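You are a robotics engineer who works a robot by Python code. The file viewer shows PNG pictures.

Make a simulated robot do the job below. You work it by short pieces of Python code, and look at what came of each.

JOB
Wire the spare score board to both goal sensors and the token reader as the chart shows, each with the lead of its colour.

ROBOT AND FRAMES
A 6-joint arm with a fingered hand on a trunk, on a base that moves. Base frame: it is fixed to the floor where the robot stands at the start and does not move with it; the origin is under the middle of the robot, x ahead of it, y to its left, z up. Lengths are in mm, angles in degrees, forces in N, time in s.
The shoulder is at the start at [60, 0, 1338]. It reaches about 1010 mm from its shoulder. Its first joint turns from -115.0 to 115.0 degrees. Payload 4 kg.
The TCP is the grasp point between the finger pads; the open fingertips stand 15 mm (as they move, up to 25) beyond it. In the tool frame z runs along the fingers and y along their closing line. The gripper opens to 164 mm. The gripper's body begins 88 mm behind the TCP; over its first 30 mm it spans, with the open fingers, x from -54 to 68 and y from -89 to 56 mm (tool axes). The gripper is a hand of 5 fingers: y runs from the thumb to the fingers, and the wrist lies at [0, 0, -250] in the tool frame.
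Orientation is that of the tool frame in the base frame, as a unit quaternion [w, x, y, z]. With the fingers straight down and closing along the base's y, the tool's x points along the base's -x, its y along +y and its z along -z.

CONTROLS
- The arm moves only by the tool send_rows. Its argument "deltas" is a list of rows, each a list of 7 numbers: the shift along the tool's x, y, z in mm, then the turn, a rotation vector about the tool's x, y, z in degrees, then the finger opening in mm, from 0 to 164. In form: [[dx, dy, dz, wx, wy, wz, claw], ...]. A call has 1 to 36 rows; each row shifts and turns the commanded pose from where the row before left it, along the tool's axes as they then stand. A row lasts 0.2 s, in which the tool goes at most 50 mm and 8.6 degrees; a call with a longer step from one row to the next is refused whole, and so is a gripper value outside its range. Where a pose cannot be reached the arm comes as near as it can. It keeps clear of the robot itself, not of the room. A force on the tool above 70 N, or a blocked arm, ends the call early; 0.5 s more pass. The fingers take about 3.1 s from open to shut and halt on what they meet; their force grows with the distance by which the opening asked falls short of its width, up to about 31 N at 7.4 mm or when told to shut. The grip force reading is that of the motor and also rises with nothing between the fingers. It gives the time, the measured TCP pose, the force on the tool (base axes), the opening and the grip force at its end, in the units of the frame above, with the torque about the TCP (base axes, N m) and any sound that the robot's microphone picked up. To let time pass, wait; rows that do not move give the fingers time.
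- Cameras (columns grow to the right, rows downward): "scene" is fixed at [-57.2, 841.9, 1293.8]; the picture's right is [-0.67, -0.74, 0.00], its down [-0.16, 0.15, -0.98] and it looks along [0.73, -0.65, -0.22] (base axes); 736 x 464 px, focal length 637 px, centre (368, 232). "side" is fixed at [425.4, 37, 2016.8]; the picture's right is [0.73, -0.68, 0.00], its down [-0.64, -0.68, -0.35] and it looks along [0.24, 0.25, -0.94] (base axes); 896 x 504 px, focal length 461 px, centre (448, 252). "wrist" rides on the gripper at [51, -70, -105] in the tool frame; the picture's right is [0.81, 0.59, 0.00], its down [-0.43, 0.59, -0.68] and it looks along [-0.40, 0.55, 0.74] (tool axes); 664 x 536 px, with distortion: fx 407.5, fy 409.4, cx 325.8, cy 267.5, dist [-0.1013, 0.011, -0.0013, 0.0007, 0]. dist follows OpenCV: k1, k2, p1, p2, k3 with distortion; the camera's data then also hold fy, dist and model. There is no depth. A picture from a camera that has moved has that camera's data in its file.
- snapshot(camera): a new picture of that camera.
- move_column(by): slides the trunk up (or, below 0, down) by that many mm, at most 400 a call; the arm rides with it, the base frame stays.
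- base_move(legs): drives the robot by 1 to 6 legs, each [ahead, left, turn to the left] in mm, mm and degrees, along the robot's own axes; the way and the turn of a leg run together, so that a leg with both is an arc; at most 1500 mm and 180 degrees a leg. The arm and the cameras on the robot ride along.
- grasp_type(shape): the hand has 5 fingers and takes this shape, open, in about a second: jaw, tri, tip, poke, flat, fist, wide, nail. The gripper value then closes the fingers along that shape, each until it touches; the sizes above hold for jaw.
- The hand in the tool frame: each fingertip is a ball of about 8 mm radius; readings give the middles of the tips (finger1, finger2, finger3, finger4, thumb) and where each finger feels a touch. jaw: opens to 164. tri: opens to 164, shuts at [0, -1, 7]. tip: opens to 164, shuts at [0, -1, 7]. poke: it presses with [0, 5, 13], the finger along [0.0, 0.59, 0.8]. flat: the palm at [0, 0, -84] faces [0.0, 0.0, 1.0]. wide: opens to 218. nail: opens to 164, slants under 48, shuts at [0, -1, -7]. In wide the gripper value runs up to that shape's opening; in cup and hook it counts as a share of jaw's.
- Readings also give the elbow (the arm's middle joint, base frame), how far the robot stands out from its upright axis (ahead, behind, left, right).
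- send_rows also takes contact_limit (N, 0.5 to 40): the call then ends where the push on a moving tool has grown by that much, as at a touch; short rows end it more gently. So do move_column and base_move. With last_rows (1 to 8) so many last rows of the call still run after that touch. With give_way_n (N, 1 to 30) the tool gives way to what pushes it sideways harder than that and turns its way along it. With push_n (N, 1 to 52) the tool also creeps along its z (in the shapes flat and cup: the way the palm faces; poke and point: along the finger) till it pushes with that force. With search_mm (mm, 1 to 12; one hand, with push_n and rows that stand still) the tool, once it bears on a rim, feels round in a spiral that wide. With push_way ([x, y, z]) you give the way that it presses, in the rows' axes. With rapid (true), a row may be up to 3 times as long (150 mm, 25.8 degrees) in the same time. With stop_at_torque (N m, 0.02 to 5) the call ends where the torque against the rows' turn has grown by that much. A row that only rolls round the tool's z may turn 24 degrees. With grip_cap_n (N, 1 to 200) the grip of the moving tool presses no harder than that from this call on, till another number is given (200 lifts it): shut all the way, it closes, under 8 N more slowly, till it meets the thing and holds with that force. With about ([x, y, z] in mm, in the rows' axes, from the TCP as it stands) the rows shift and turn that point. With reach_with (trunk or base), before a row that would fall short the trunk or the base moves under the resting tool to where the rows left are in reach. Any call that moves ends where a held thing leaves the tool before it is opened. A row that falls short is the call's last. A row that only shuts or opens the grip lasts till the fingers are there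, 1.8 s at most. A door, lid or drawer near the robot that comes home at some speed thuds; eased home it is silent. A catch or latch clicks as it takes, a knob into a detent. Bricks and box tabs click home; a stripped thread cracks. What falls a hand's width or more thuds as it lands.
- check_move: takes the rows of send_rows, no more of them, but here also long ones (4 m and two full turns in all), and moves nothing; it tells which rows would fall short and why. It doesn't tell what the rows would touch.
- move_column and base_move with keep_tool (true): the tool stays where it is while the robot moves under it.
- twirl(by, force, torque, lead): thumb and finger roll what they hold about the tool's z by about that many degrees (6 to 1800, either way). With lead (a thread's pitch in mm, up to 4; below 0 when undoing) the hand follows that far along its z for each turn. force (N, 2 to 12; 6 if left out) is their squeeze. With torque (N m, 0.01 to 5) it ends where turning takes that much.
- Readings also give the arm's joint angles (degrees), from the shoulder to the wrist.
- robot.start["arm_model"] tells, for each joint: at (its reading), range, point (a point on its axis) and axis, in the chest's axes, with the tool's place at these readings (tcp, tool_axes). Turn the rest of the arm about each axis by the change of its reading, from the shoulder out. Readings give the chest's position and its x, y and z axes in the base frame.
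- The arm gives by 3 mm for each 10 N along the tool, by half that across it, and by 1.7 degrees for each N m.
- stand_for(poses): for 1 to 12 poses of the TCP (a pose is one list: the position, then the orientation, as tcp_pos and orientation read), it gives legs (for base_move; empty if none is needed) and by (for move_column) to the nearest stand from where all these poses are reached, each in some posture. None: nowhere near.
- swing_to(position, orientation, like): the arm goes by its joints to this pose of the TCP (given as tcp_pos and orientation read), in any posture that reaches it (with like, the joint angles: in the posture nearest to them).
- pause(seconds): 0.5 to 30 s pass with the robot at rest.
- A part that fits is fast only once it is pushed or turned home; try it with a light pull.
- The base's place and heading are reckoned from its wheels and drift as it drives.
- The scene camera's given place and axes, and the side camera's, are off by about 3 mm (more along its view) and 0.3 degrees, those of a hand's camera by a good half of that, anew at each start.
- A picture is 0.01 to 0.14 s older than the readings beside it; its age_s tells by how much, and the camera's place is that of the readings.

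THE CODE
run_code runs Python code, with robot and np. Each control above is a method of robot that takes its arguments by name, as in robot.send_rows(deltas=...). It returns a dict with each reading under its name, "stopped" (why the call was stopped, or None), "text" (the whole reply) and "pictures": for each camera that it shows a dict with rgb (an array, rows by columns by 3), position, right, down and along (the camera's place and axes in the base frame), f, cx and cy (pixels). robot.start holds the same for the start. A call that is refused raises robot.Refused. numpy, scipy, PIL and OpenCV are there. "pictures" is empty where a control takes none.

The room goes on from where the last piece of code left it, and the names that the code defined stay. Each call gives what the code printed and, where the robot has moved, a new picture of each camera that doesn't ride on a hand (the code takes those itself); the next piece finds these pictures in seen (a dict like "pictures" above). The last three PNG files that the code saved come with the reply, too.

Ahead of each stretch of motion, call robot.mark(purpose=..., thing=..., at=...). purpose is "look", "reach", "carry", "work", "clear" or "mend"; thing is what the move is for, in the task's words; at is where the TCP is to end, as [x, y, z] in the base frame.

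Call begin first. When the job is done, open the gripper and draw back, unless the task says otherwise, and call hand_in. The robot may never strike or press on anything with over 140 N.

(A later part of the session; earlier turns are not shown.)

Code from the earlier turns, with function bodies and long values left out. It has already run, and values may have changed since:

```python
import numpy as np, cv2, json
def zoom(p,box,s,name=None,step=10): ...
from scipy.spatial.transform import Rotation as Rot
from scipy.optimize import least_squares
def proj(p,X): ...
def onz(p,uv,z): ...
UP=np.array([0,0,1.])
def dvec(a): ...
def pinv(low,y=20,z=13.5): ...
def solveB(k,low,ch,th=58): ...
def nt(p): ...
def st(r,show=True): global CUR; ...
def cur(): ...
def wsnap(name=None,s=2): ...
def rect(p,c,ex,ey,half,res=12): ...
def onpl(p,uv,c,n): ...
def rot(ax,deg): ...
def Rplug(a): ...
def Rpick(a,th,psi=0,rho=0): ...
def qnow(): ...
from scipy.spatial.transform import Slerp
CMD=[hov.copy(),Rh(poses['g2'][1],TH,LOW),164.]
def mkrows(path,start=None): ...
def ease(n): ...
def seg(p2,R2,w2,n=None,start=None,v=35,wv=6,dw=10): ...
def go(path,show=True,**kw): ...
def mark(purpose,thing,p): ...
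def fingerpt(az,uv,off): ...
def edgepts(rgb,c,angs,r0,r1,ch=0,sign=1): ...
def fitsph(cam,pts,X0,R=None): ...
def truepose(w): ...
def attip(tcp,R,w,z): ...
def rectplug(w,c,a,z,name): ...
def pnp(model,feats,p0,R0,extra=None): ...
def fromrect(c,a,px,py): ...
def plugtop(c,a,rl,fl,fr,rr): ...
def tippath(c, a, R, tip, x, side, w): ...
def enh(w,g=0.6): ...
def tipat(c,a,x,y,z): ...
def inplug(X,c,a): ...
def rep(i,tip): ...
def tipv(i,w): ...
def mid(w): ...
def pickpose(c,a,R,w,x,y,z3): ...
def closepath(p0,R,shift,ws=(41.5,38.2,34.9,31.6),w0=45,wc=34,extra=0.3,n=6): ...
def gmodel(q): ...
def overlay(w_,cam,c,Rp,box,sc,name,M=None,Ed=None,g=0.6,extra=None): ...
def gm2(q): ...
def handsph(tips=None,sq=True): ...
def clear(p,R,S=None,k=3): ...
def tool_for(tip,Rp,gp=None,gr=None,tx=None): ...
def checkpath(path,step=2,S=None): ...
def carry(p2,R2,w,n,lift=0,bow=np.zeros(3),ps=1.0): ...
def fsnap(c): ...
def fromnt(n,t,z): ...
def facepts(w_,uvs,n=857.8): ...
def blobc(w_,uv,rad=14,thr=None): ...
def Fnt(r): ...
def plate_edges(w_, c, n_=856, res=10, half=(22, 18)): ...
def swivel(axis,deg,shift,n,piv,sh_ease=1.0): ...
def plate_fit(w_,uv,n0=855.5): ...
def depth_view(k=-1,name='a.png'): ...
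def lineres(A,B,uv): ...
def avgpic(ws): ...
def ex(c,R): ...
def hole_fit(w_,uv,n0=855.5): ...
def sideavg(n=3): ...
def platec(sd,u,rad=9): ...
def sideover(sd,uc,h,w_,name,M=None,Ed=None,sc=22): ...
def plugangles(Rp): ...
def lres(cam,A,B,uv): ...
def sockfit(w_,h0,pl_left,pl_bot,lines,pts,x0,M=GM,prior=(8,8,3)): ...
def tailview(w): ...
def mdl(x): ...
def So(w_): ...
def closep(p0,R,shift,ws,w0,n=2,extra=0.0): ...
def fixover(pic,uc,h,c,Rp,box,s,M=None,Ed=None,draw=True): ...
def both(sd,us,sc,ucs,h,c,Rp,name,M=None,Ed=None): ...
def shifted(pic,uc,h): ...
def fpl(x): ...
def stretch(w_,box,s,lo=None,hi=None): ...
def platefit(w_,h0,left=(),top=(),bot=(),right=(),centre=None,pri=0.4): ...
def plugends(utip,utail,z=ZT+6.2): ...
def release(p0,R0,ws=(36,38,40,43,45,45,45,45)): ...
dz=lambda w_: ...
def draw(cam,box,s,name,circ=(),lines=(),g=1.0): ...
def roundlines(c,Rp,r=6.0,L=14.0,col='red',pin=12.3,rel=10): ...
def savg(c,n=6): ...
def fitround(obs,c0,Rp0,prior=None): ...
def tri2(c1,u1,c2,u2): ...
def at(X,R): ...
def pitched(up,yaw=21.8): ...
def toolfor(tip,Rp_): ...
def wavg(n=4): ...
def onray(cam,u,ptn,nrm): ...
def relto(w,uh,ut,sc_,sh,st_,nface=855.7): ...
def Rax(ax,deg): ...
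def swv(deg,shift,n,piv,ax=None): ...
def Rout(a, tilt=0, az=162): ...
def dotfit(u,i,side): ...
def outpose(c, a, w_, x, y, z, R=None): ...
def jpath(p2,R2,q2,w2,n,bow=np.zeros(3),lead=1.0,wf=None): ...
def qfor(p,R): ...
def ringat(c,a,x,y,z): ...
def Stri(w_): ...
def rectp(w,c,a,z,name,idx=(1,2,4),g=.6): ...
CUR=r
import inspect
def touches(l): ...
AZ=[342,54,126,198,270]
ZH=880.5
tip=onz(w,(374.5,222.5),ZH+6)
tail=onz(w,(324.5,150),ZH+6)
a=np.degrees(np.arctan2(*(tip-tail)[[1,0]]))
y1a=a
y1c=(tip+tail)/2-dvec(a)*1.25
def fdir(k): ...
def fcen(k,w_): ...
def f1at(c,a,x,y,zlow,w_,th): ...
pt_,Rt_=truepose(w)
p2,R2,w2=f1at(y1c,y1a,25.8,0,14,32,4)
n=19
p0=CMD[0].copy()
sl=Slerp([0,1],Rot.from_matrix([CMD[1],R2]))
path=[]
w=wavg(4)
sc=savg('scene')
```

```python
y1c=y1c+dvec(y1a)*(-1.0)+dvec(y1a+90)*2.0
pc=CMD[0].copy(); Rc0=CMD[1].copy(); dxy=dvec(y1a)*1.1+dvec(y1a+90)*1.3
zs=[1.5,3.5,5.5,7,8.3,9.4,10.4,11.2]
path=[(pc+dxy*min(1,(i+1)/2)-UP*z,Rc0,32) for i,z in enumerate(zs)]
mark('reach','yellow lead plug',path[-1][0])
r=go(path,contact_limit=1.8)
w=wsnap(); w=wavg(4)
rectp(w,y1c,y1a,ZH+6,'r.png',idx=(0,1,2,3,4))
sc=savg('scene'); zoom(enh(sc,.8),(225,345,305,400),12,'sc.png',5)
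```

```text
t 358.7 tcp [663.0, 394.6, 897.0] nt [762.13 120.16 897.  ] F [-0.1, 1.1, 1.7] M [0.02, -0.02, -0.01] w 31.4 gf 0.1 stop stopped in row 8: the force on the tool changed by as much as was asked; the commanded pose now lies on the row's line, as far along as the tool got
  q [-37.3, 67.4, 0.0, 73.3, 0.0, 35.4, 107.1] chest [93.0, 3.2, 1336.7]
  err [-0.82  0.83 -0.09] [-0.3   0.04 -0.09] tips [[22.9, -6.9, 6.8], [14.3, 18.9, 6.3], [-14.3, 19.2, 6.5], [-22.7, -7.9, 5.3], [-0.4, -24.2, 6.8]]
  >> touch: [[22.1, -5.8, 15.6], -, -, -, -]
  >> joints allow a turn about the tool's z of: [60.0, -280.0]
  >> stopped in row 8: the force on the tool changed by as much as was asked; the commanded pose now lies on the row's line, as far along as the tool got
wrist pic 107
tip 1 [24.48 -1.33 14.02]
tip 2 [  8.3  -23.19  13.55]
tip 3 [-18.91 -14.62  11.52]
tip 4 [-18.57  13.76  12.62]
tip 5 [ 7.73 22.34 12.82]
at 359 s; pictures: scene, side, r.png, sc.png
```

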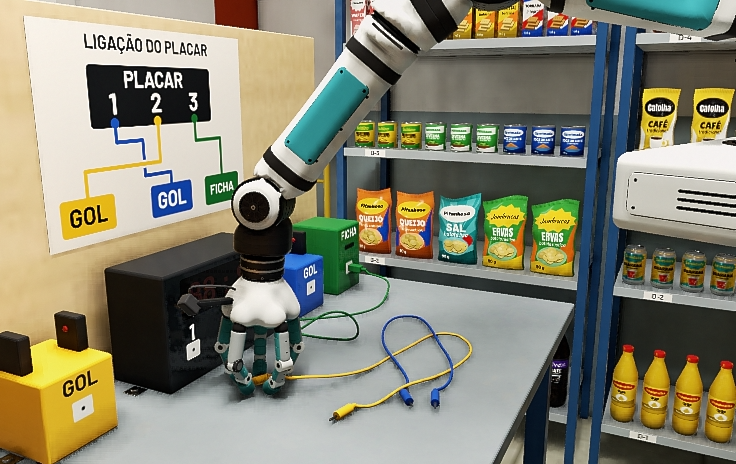

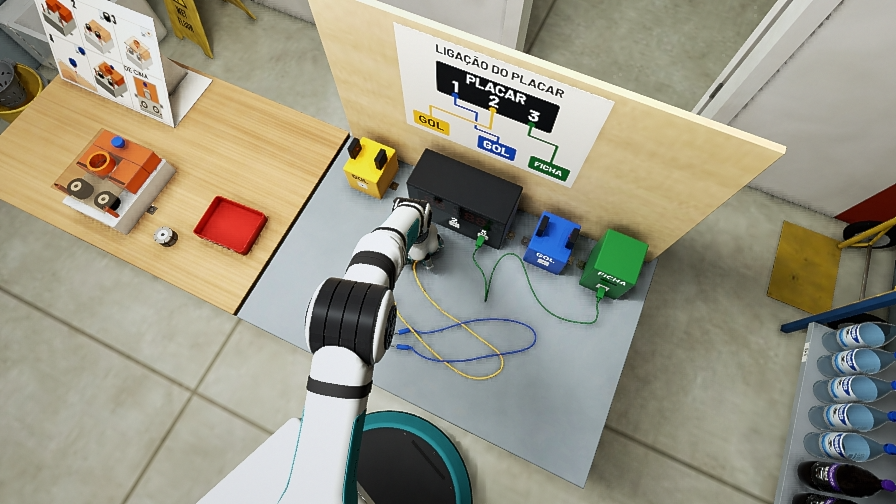

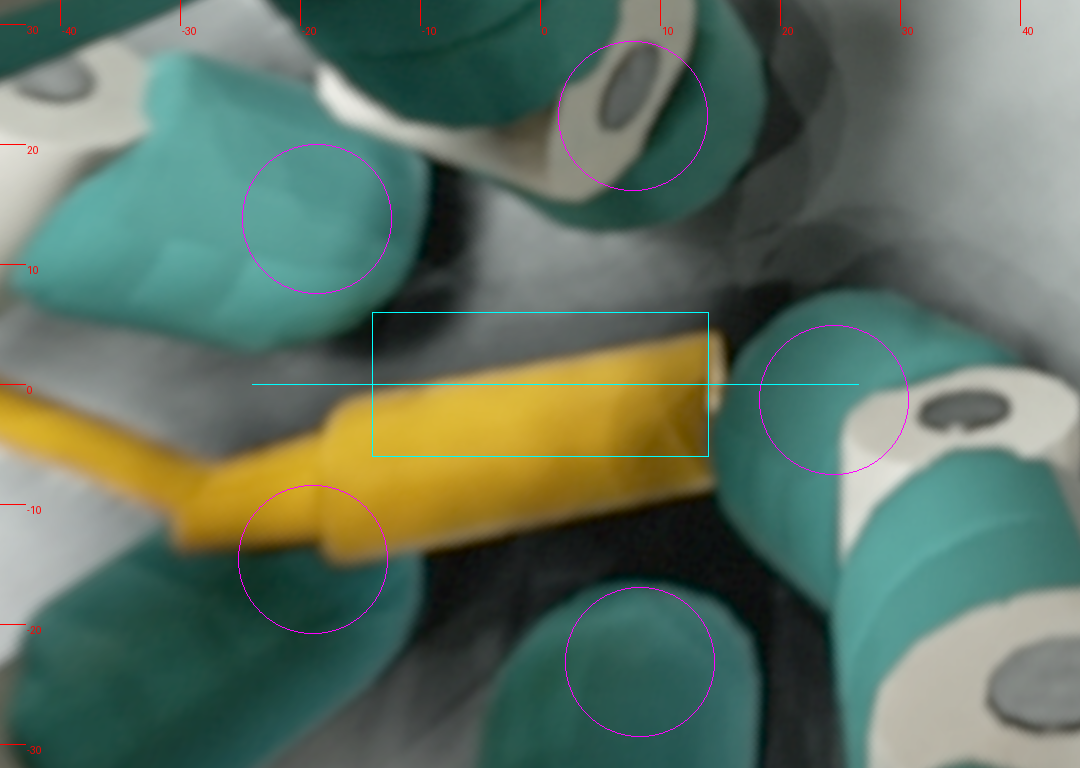

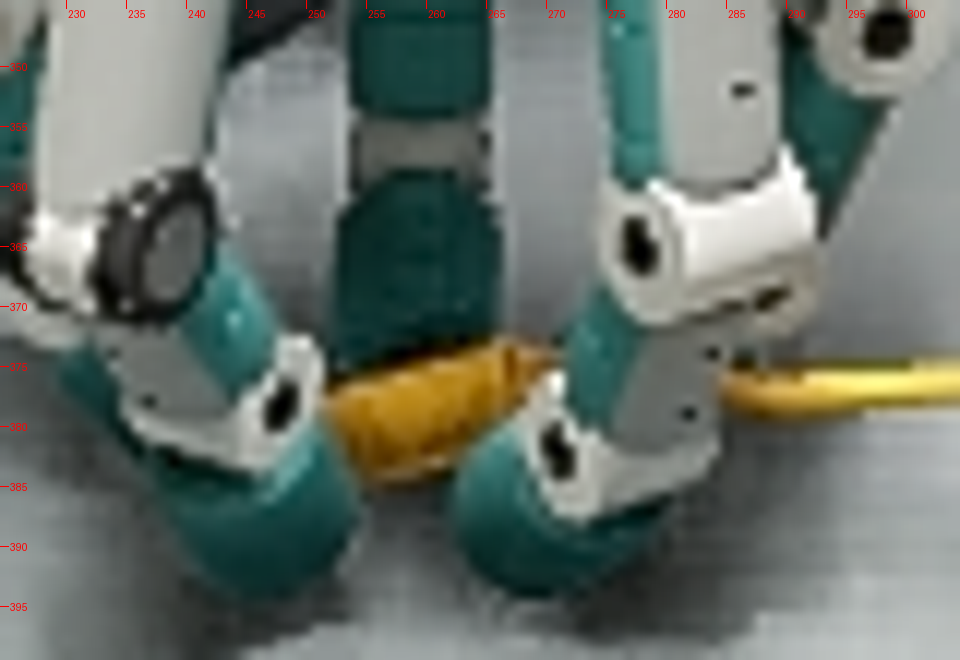

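```python
p0=CMD[0].copy(); R0=CMD[1].copy(); X0=p0+R0@fcen(0,32)
path=[]
for k,(w_,fw,yw) in enumerate([(28.7,0.2,1.8),(25.4,1.0,3.6),(22.2,2.0,4.5),(19,3.0,4.5),(19,3.0,4.5)]):
    R=Rax(UP,yw)@R0
    path.append((X0-R@fcen(0,32)+dvec(y1a+4)*fw-dvec(y1a+90)*0.3,R,w_))
mark('reach','yellow lead plug',path[-1][0])
r=go(path)
w=wsnap(); w=wavg(4)
rectp(w,y1c,y1a,ZH+12,'r.png',idx=(0,1,2,3,4))
sc=savg('scene'); zoom(enh(sc,.8),(225,345,305,400),12,'sc.png',5)
```

```text
t 360.0 tcp [666.4, 393.3, 898.6] nt [764.8  117.69 898.6 ] F [-0.7, -0.3, 1.4] M [0.03, -0.04, 0.01] w 26.9 gf 8.0 stop None
  q [-37.1, 67.9, 0.0, 72.2, 0.4, 36.2, 102.2] chest [93.1, 3.1, 1336.7]
  err [-0.26 -1.62  1.6 ] [-0.05  0.16 -0.16] tips [[15.9, -5.4, 4.9], [6.5, 10.2, 2.0], [-9.3, 13.7, 2.7], [-15.4, -5.5, 3.8], [-0.7, -13.3, 3.2]]
  >> touch: [[11.1, -3.9, 5.7], [3.7, 5.1, 3.7], [-9.5, 8.2, 1.1], [-11.9, -2.0, 1.1], -]
  >> joints allow a turn about the tool's z of: [70.0, -270.0]
wrist pic 108
tip 1 [21.93 -0.65 15.45]
tip 2 [  8.9  -13.54  17.5 ]
tip 3 [ -7.2  -13.15  15.75]
tip 4 [-8.44  6.96 14.59]
tip 5 [ 7.63 11.   16.24]
at 363 s; pictures: scene, side, r.png, sc.png
```

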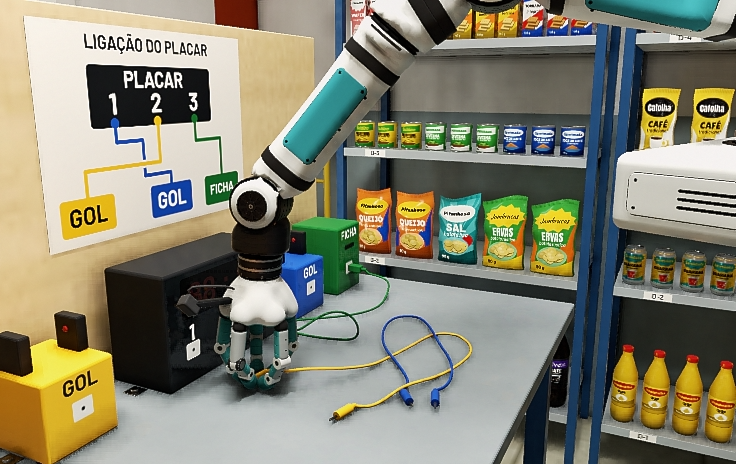

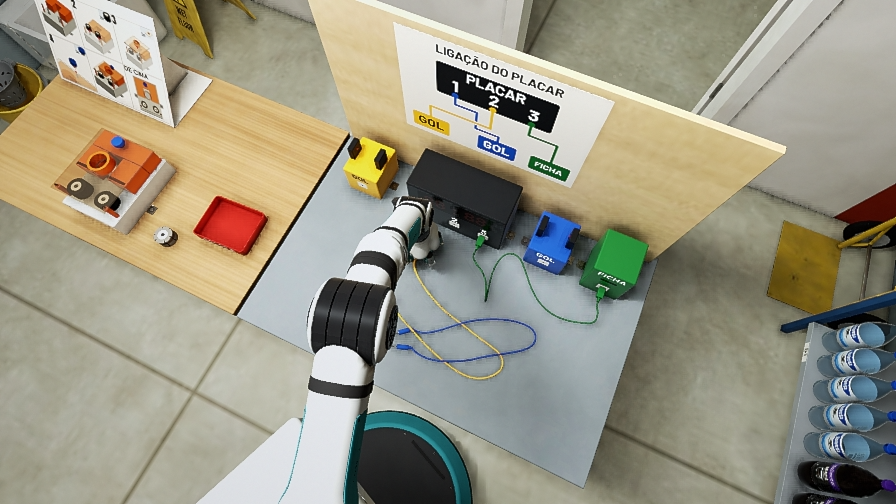

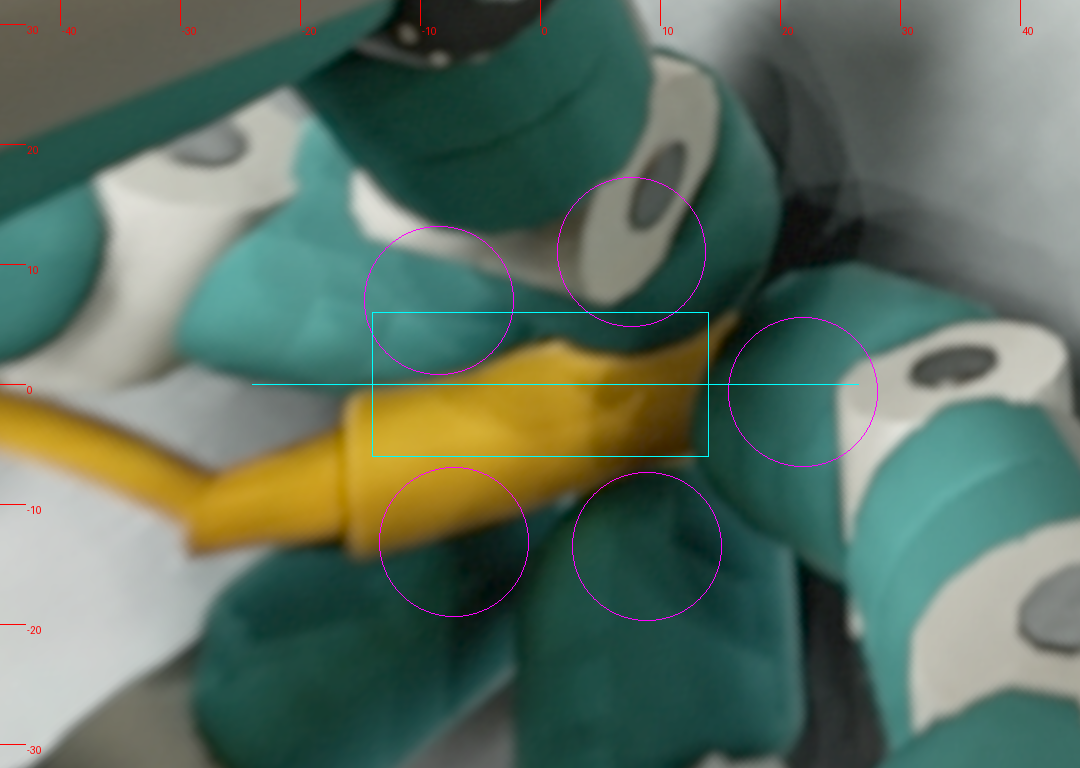

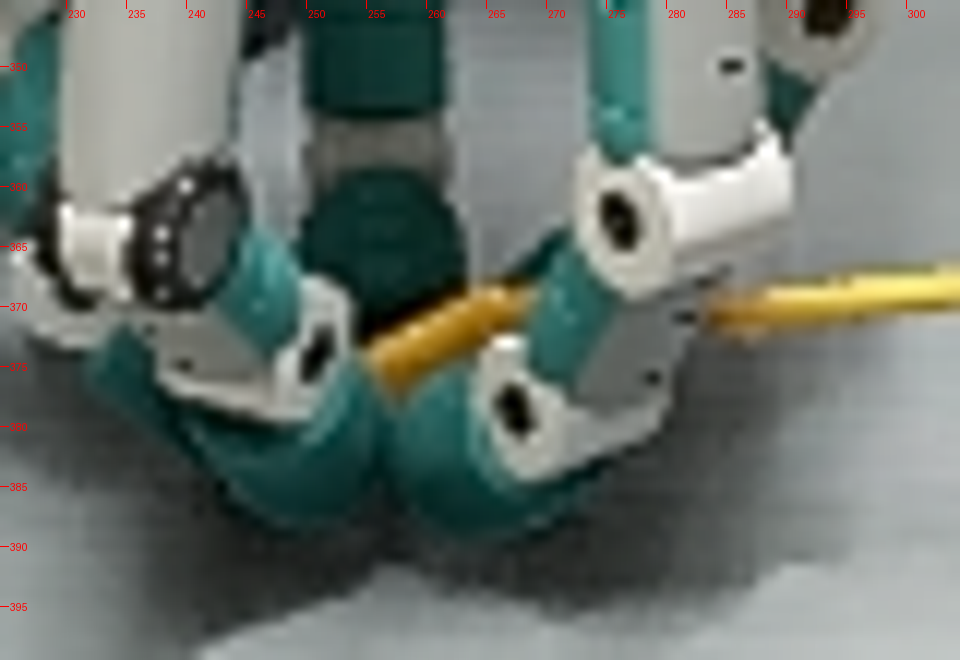

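```python
zoom(enh(w,.6),(250,140,400,300),7,'w.png')
pt_,Rt_=truepose(w); print(pt_,cur()[0])
tipsW=[pt_+Rt_@np.array(t) for t in CUR['fingertips']]
for i in range(5): print(i+1,proj(w,tipsW[i]),proj(sc,tipsW[i]))
```

```text
[666.03 393.76 898.56] [666.4 393.3 898.6]
1 [356.03 202.57] [250.44 376.28]
2 [358.43 251.74] [262.14 371.73]
3 [327.25 275.81] [272.87 373.8 ]
4 [280.82 248.77] [269.3 380.8]
5 [299.85 214.32] [257.32 380.13]
at 363 s; pictures: w.png
```

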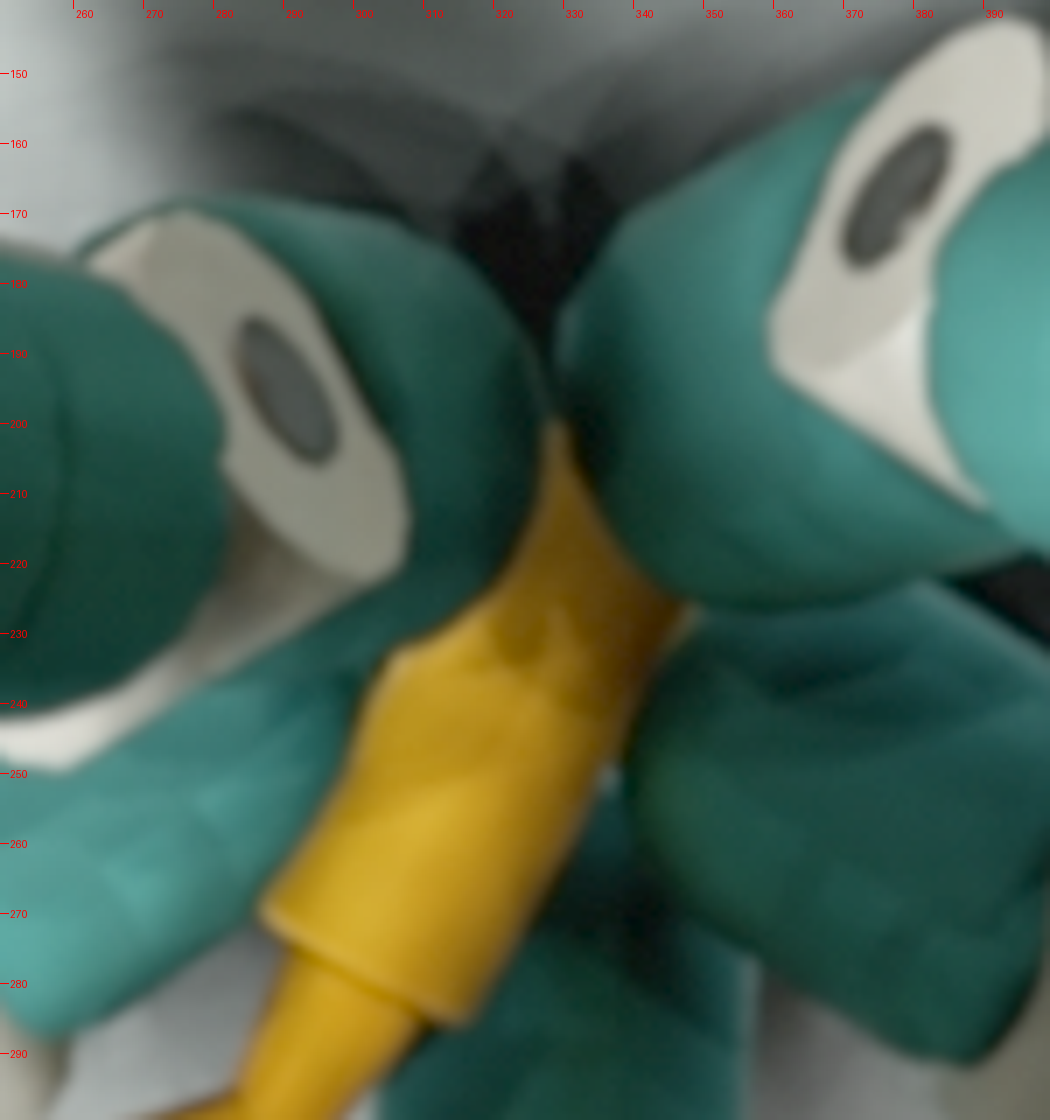

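```python
y1c=y1c+dvec(y1a+90)*(-2.3); y1a=y1a+1.0
off=np.array(CMD[0])-(pt_+cur()[0])/2; print('cmd-true',off)
pa,Ra,_=f1at(y1c,y1a,21.8,0.3,4.4,28,5)
pa=pa+np.array([off[0],off[1],0])*0.5
print(pa-CMD[0])
p0=CMD[0].copy(); sl=Slerp([0,1],Rot.from_matrix([CMD[1],Ra]))
path=[(p0+(pa-p0)*s,sl(s).as_matrix(),28) for s in (0.6,1,1)]
mark('mend','yellow lead plug',pa)
r=go(path)
w=wsnap(); w=wavg(4)
rectp(w,y1c,y1a,ZH+10,'r.png',idx=(0,1,2,3,4))
sc=savg('scene'); zoom(enh(sc,.8),(225,345,305,400),12,'sc.png',5)
```

```text
cmd-true [ 0.45  1.39 -1.58]
[-5.08 -4.09  1.43]
t 364.5 tcp [661.4, 390.6, 899.1] nt [759.16 117.04 899.1 ] F [-0.4, 0.0, -0.1] M [-0.01, 0.0, -0.03] w 27.6 gf 0.1 stop None
  q [-37.1, 66.2, 0.0, 75.6, 0.4, 33.0, 105.4] chest [93.2, 3.2, 1336.7]
  err [-0.18 -0.23  0.67] [-0.14  0.12  0.08] tips [[22.1, -7.8, 6.8], [13.7, 18.0, 6.9], [-13.2, 18.8, 6.4], [-22.1, -7.1, 7.3], [-0.2, -22.9, 6.9]]
  >> joints allow a turn about the tool's z of: [60.0, -270.0]
wrist pic 109
tip 1 [22.58  1.82 13.87]
tip 2 [  6.66 -20.1   12.39]
tip 3 [-19.11 -12.52  10.72]
tip 4 [-19.46  14.87   9.83]
tip 5 [ 6.13 23.09 12.41]
at 365 s; pictures: scene, side, r.png, sc.png
```

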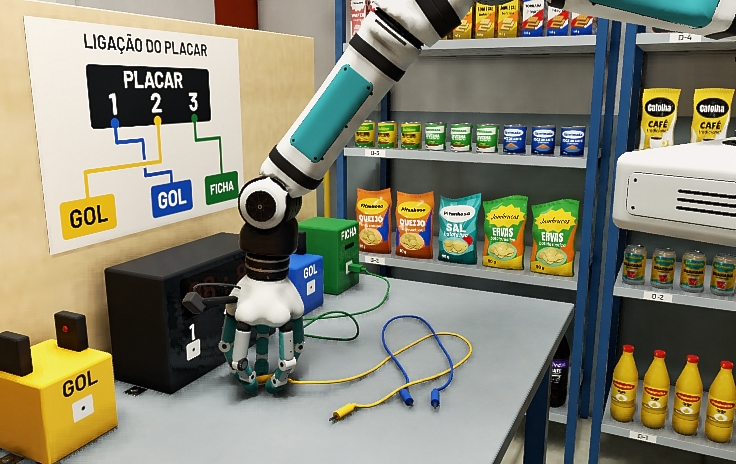

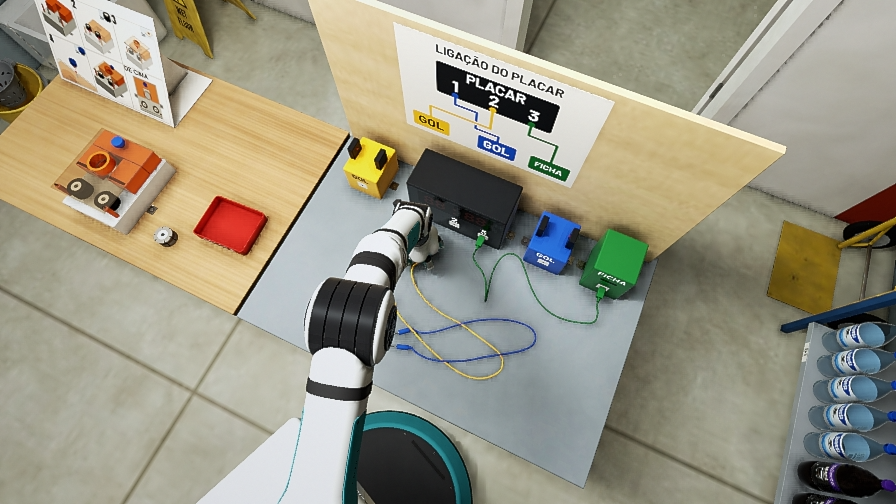

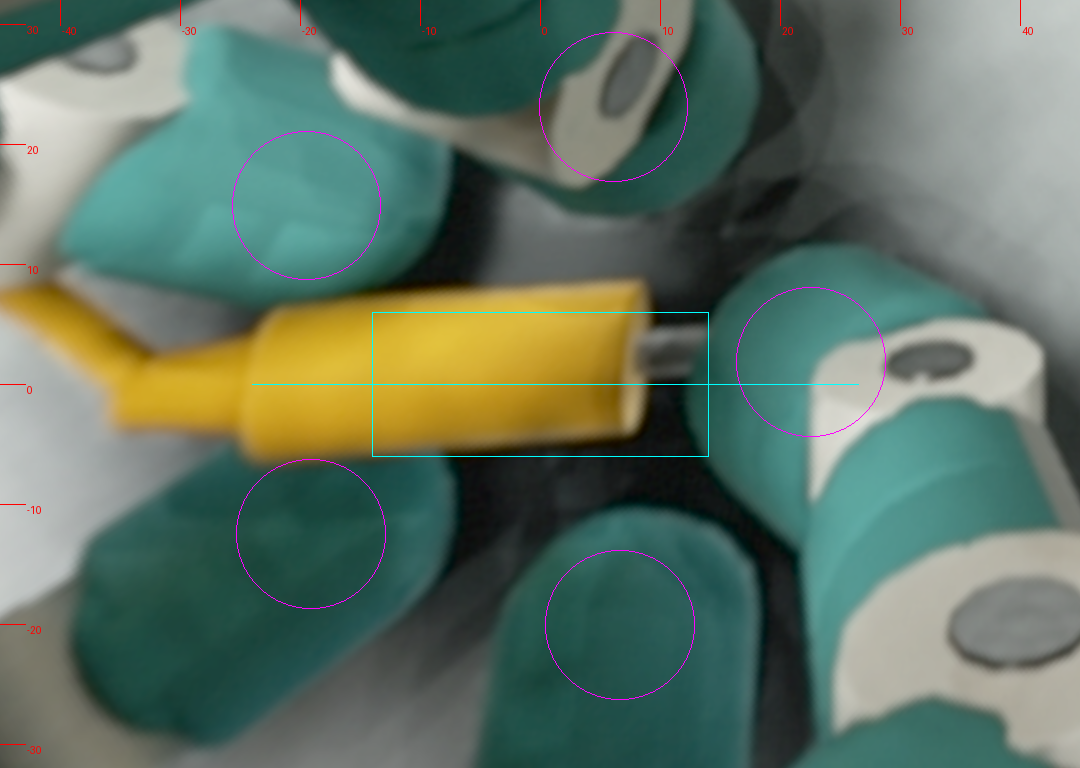

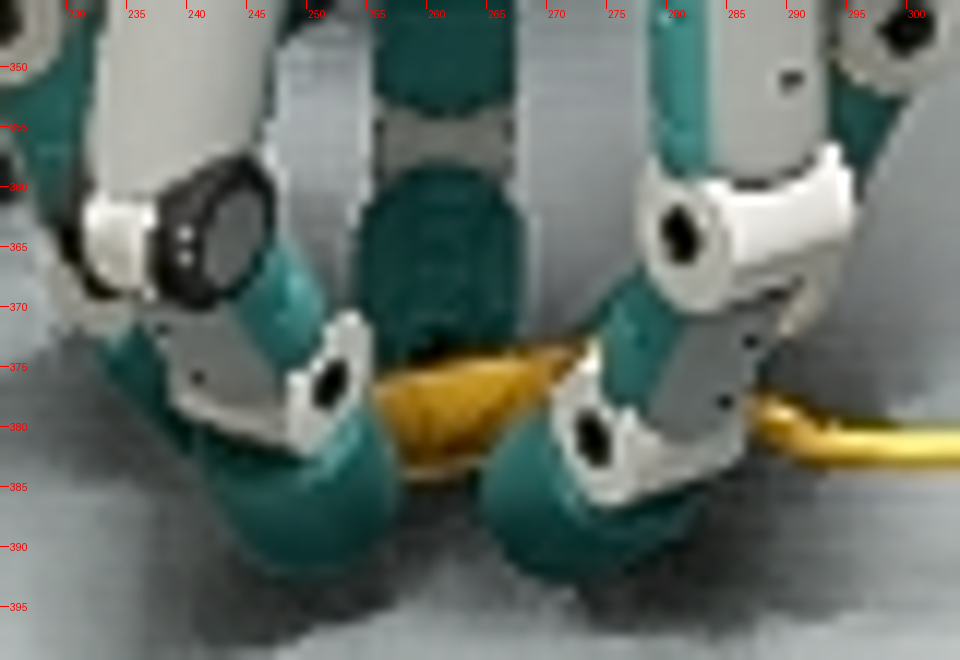

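```python
p0=CMD[0].copy(); R0=CMD[1].copy(); l_=dvec(y1a+90); f_=dvec(y1a)
path=[(p0+l_*0.3-f_*0.4,R0,24.6),(p0+l_*0.5-f_*0.8,R0,21.2),(p0+l_*0.5-f_*0.8,R0,21.2)]
mark('reach','yellow lead plug',path[-1][0])
r=go(path)
w=wsnap(); w=wavg(4)
rectp(w,y1c,y1a,ZH+10,'r.png',idx=(0,1,2,3,4))
sc=savg('scene'); zoom(enh(sc,.8),(225,345,305,400),12,'sc.png',5)
```

```text
t 365.9 tcp [660.5, 388.9, 900.6] nt [757.69 115.8  900.6 ] F [-0.7, 0.1, 1.9] M [0.01, -0.01, -0.01] w 24.8 gf 8.0 stop None
  q [-37.1, 66.0, 0.0, 76.0, 0.4, 32.8, 105.4] chest [93.0, 3.1, 1336.7]
  err [-0.15 -1.8   2.17] [-0.12  0.    0.1 ] tips [[12.4, -4.0, 3.0], [5.9, 8.7, 2.1], [-7.4, 12.8, 3.0], [-14.0, -5.8, 2.9], [-0.1, -14.2, 3.5]]
  >> touch: [[7.8, -3.4, 5.4], [3.8, 4.2, 2.9], [-6.4, 8.2, 1.2], [-10.5, -2.4, 1.9], [1.0, -6.6, 4.8]]
  >> joints allow a turn about the tool's z of: [60.0, -270.0]
wrist pic 110
tip 1 [10.37  0.38 17.61]
tip 2 [ 0.22 -9.68 17.62]
tip 3 [-13.56  -9.46  15.5 ]
tip 4 [-14.08  10.27  15.55]
tip 5 [ 1.73 13.95 16.34]
at 366 s; pictures: scene, side, r.png, sc.png
```

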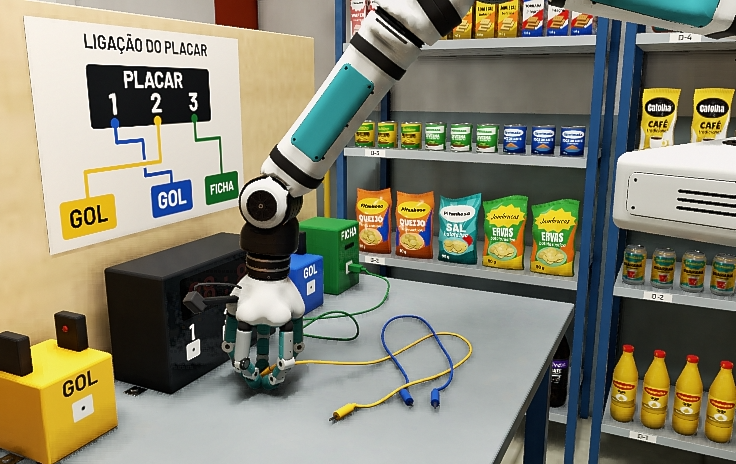

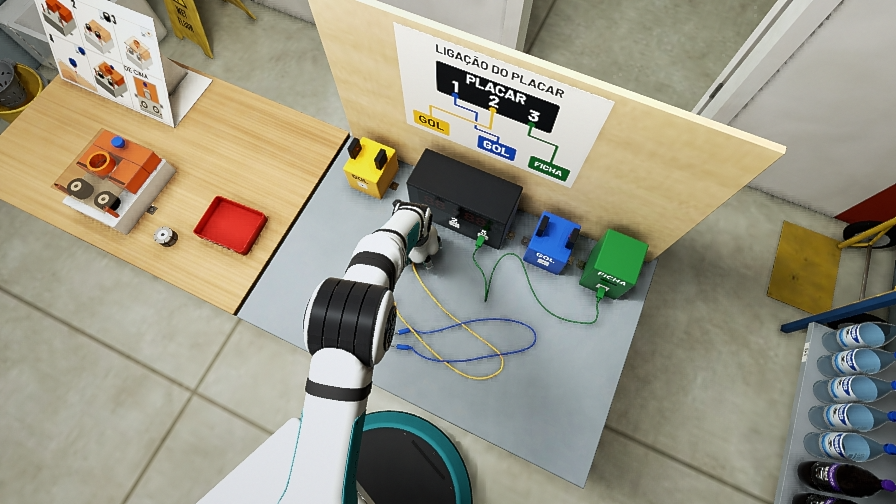

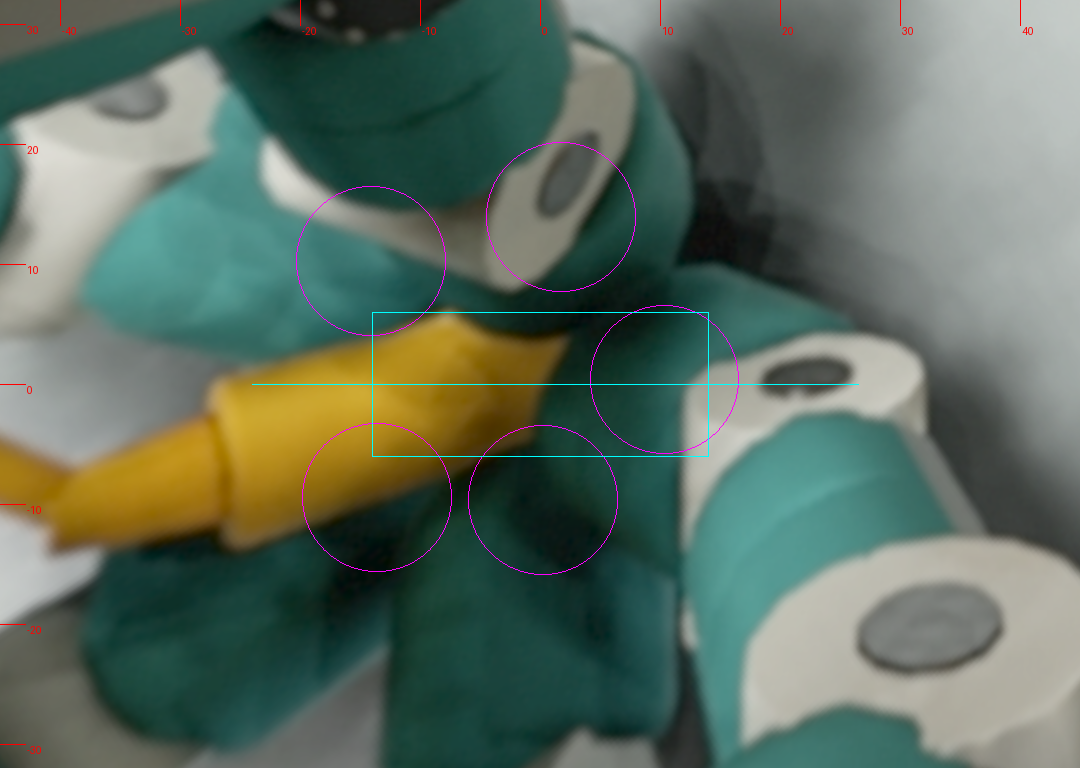

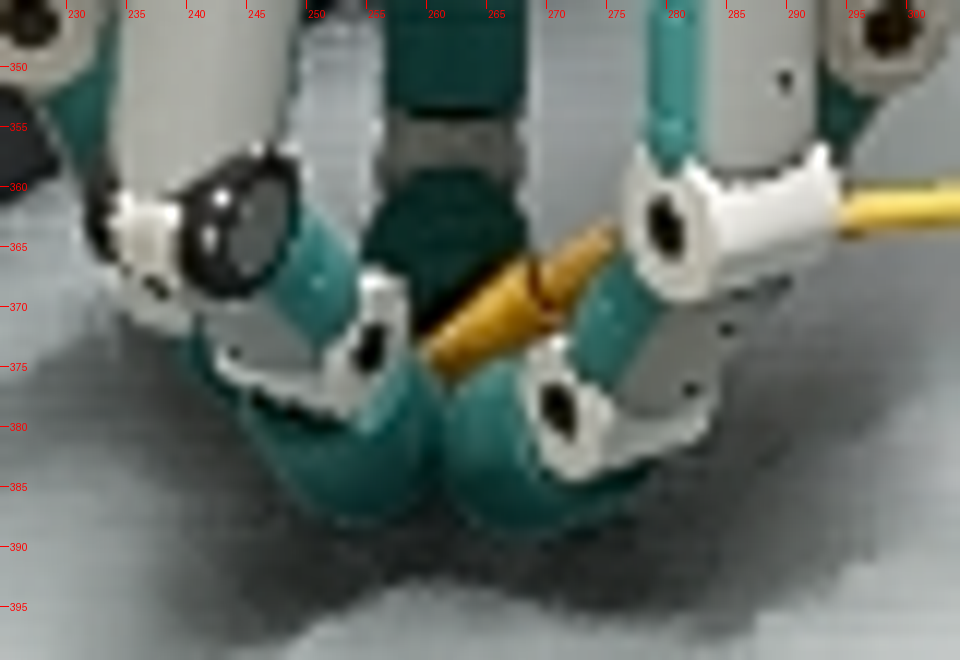

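```python
p0=CMD[0].copy(); R0=CMD[1].copy(); piv=np.array([-10.7,3.5,3.0]); X0=p0+R0@piv
path=[]
for dz,dth in [(1,0),(3,0),(5,2),(8,6),(12,11),(17,17),(22,23),(26,28),(28,30)]:
    R=Rax(l_,-dth)@R0; path.append((X0+UP*dz-R@piv,R,8))
checkpath(path,2,So(16))
mark('carry','yellow lead plug',path[-1][0])
r=go(path,grip_cap_n=8)
w=wsnap(); w=wavg(4); zoom(enh(w,.6),(230,120,430,340),5,'w.png')
sc=savg('scene'); zoom(enh(sc,.8),(225,325,325,395),10,'sc.png',5)
```

```text
max step 6.1 6.0
0 [758. 117. 899.] [-37.  66.  76.   0.  33. 105.] 0.0 [(4.3, 'tip2', 'table'), (4.3, 'tip3', 'table')]
2 [758. 117. 904.] [-37.  65.  78.   1.  30. 105.] 0.0 [(8.3, 'tip2', 'table'), (8.3, 'tip3', 'table')]
4 [758. 117. 912.] [-37.  60.  88.   2.  15. 103.] 0.0 [(15.1, 'tip2', 'table'), (15.1, 'tip3', 'table')]
6 [756. 117. 924.] [-37.  57.  99. -20.  -4. 125.] 0.0 [(25.1, 'tip2', 'table'), (25.1, 'tip3', 'table')]
8 [755. 116. 931.] [-37.  56. 103.  -6. -15. 112.] 0.0 [(31.2, 'tip2', 'table'), (31.2, 'tip3', 'table')]
would fall short: row 8 (row 8: the arm can't take that pose from this posture; short by 5.0 mm and 5.0 degrees; another posture of the arm reaches the last pose; with reach_with the robot looks for a place from which the rows are in reach)
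fingertips at the last pose, as now bent (base frame): [[667.0, 396.0, 938.0], [667.0, 382.0, 933.0], [658.0, 375.0, 924.0], [646.0, 391.0, 924.0], [654.0, 402.0, 933.0]]
t 367.9 tcp [659.2, 389.9, 920.1] nt [756.85 117.21 920.1 ] F [0.5, 0.0, -0.5] M [0.02, -0.01, 0.01] w 21.0 gf 5.9 stop stopped in row 7: the held thing left the tool; the commanded pose is now the measured one
  q [-36.8, 58.1, 0.0, 93.8, 11.6, 6.2, 94.2] chest [93.2, 3.2, 1336.7]
  err [  1.22   1.39 -11.28] [-8.17 10.21  0.06] tips [[12.0, -3.9, 3.8], [7.1, 9.0, 4.3], [-7.2, 12.3, 3.6], [-13.9, -6.0, 4.1], [-0.6, -14.3, 4.3]]
  >> touch: [[7.4, -2.0, 5.6], [2.6, 5.9, 4.0], [-5.4, 7.3, 2.3], [-9.4, -1.7, 2.3], [1.3, -6.6, 5.7]]
  >> joints allow a turn about the tool's z of: [80.0, -270.0]
  >> stopped in row 7: the held thing left the tool; the commanded pose is now the measured one
wrist pic 111
at 368 s; pictures: scene, side, w.png, sc.png
```

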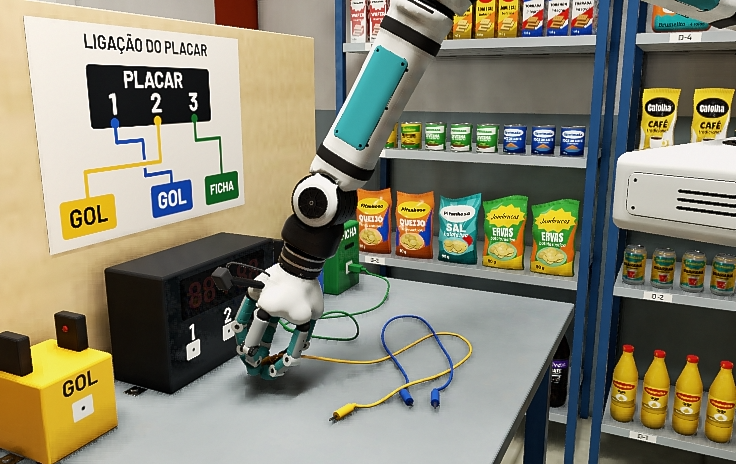

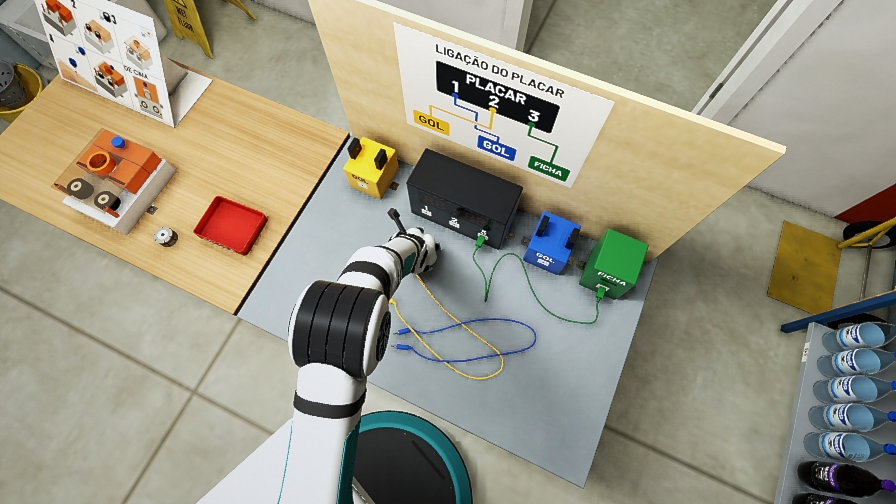

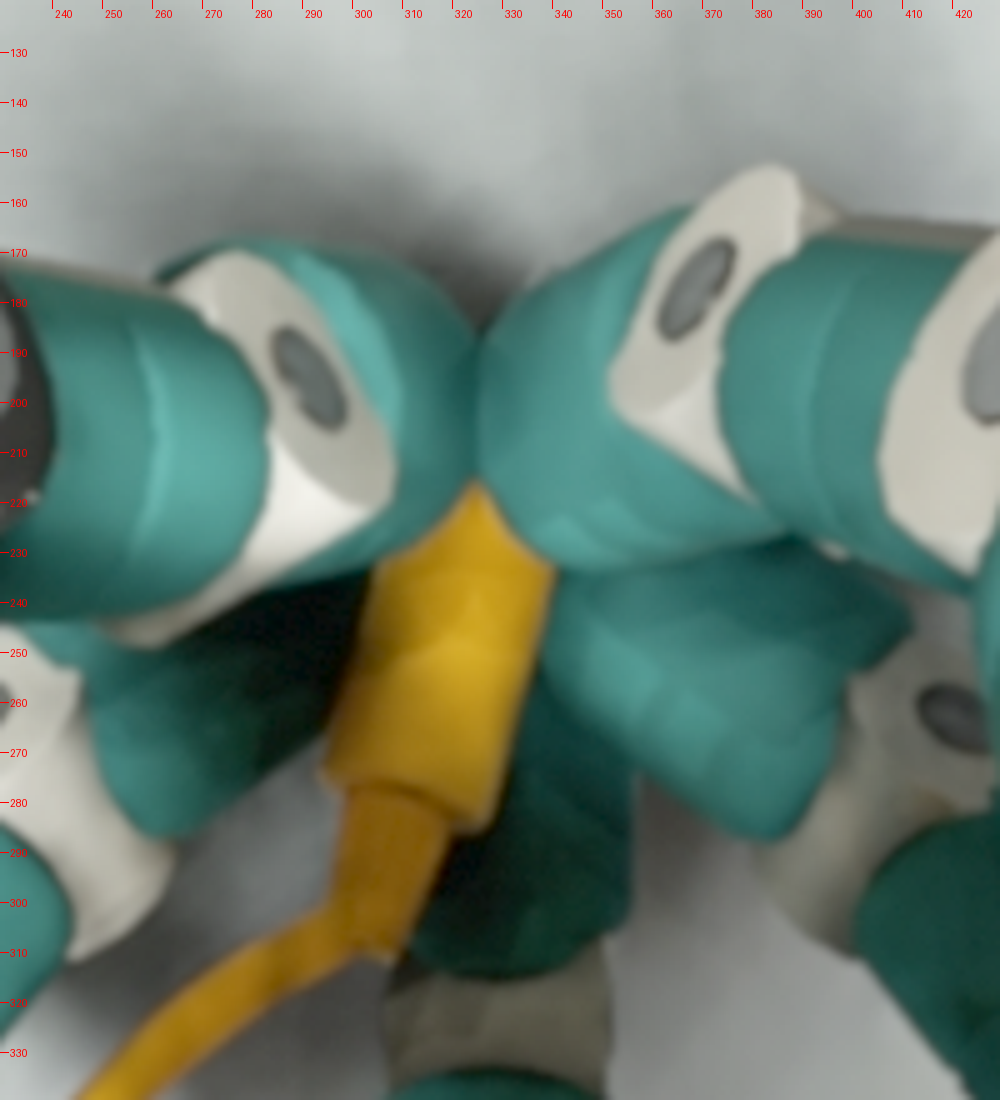

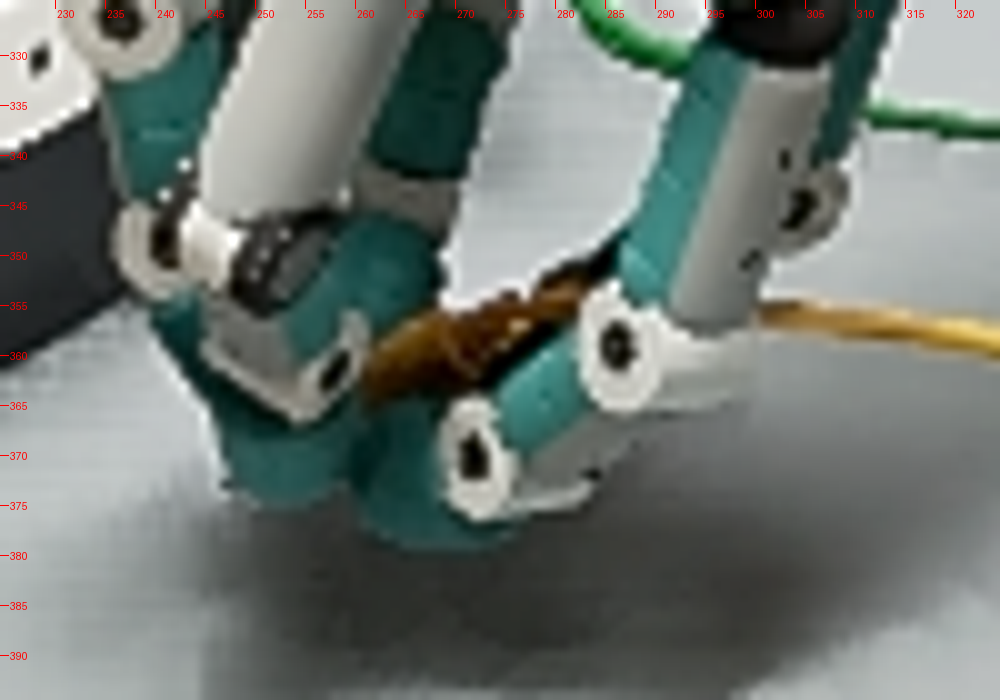

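```python
def toolcam(w):
    pt_,Rt_=truepose(w); c=dict(w); c['position']=Rt_.T@(np.array(w['position'])-pt_)
    for k in('right','down','along'): c[k]=Rt_.T@np.array(w[k])
    return c
TC=toolcam(w)
def axdir(g,y):
    u=fdir(0); v=np.cross([0,0,1.],u); g,y=np.radians([g,y])
    return np.cos(y)*(np.sin(g)*u+np.cos(g)*np.array([0,0,1.]))+np.sin(y)*v
def silh(cam,c,d,x,r=6.0):
    P_=c+d*x; v=np.cross(d,P_-cam['position']); v/=np.linalg.norm(v)
    return proj(cam,P_+v*r),proj(cam,P_-v*r)
def fitheld(pts,edges,tips,use,x0=(0,0,3,45,0),D=11.3,sD=0.6):
    def res(x):
        c=x[:3]; d=axdir(x[3],x[4]); o=[]
        for px,uv,sg in pts: o+=list((proj(TC,c+d*px)-np.array(uv))/sg)
        A=silh(TC,c,d,-14); B=silh(TC,c,d,10)
        for uv in edges:
            ds=[]
            for a_,b_ in zip(A,B):
                t_=(b_-a_)/np.linalg.norm(b_-a_); e=np.array(uv)-a_; ds.append(t_[0]*e[1]-t_[1]*e[0])
            o.append(min(ds,key=abs)/0.6)
        for i in use:
            e=np.array(tips[i])-c; o.append((np.linalg.norm(e-d*(e@d))-D)/sD)
        return np.array(o)
    s=least_squares(res,np.array(x0,float)); c=s.x[:3]; d=axdir(*s.x[3:])
    print('c',c,'gamma,yaw',s.x[3:],'sd',np.sqrt(np.diag(np.linalg.inv(s.jac.T@s.jac))),'res',s.fun.round(1))
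    print('tips along plug',[round(float((np.array(t)-c)@d),1) for t in tips],'pin tip',c+d*26.5)
    return c,d
def showheld(w,c,d,box,s,name):
    y=np.cross([0,0,1.],d); y/=np.linalg.norm(y); Rp=np.c_[d,y,np.cross(d,y)]
    t=dict(TC); t['rgb']=w['rgb']; return draw(t,box,s,name,lines=roundlines(c,Rp,pin=12.5),g=.6)
hc,hd=fitheld([(-14,(311,280.3),1),(-24,(302,306),1.5)],[(294,272),(303,238),(328,281),(339.5,236)],CUR['fingertips'],[0,1,2,3])
showheld(w,hc,hd,(250,140,400,330),6,'w.png')
pt_,Rt_=truepose(w); y=np.cross([0,0,1.],hd); y/=np.linalg.norm(y)
print('pitch',np.degrees(np.arcsin((Rt_@hd)[2])),'heading',np.degrees(np.arctan2((Rt_@hd)[1],(Rt_@hd)[0])))
print([proj(sc,pt_+Rt_@(hc+hd*x))+np.array([-5,0]) for x in(-24,-14,14,26.5)])
```

```text
c [-2.02 -0.17  4.31] gamma,yaw [41.65 -9.34] sd [0.28 0.32 0.41 3.13 1.59] res [-0.8 -1.   0.4  1.3  0.2 -0.2 -0.  -0.5  0.2  2.5 -0.6  1.7]
tips along plug [9.0, 1.9, -7.9, -4.9, 5.8] pin tip [13.17 -9.63 23.85]
pitch -25.917352978085656 heading 49.9046741118115
[array([277.54, 357.41]), array([271.21, 360.4 ]), array([253.51, 368.73]), array([245.64, 372.44])]
at 368 s; pictures: w.png
```

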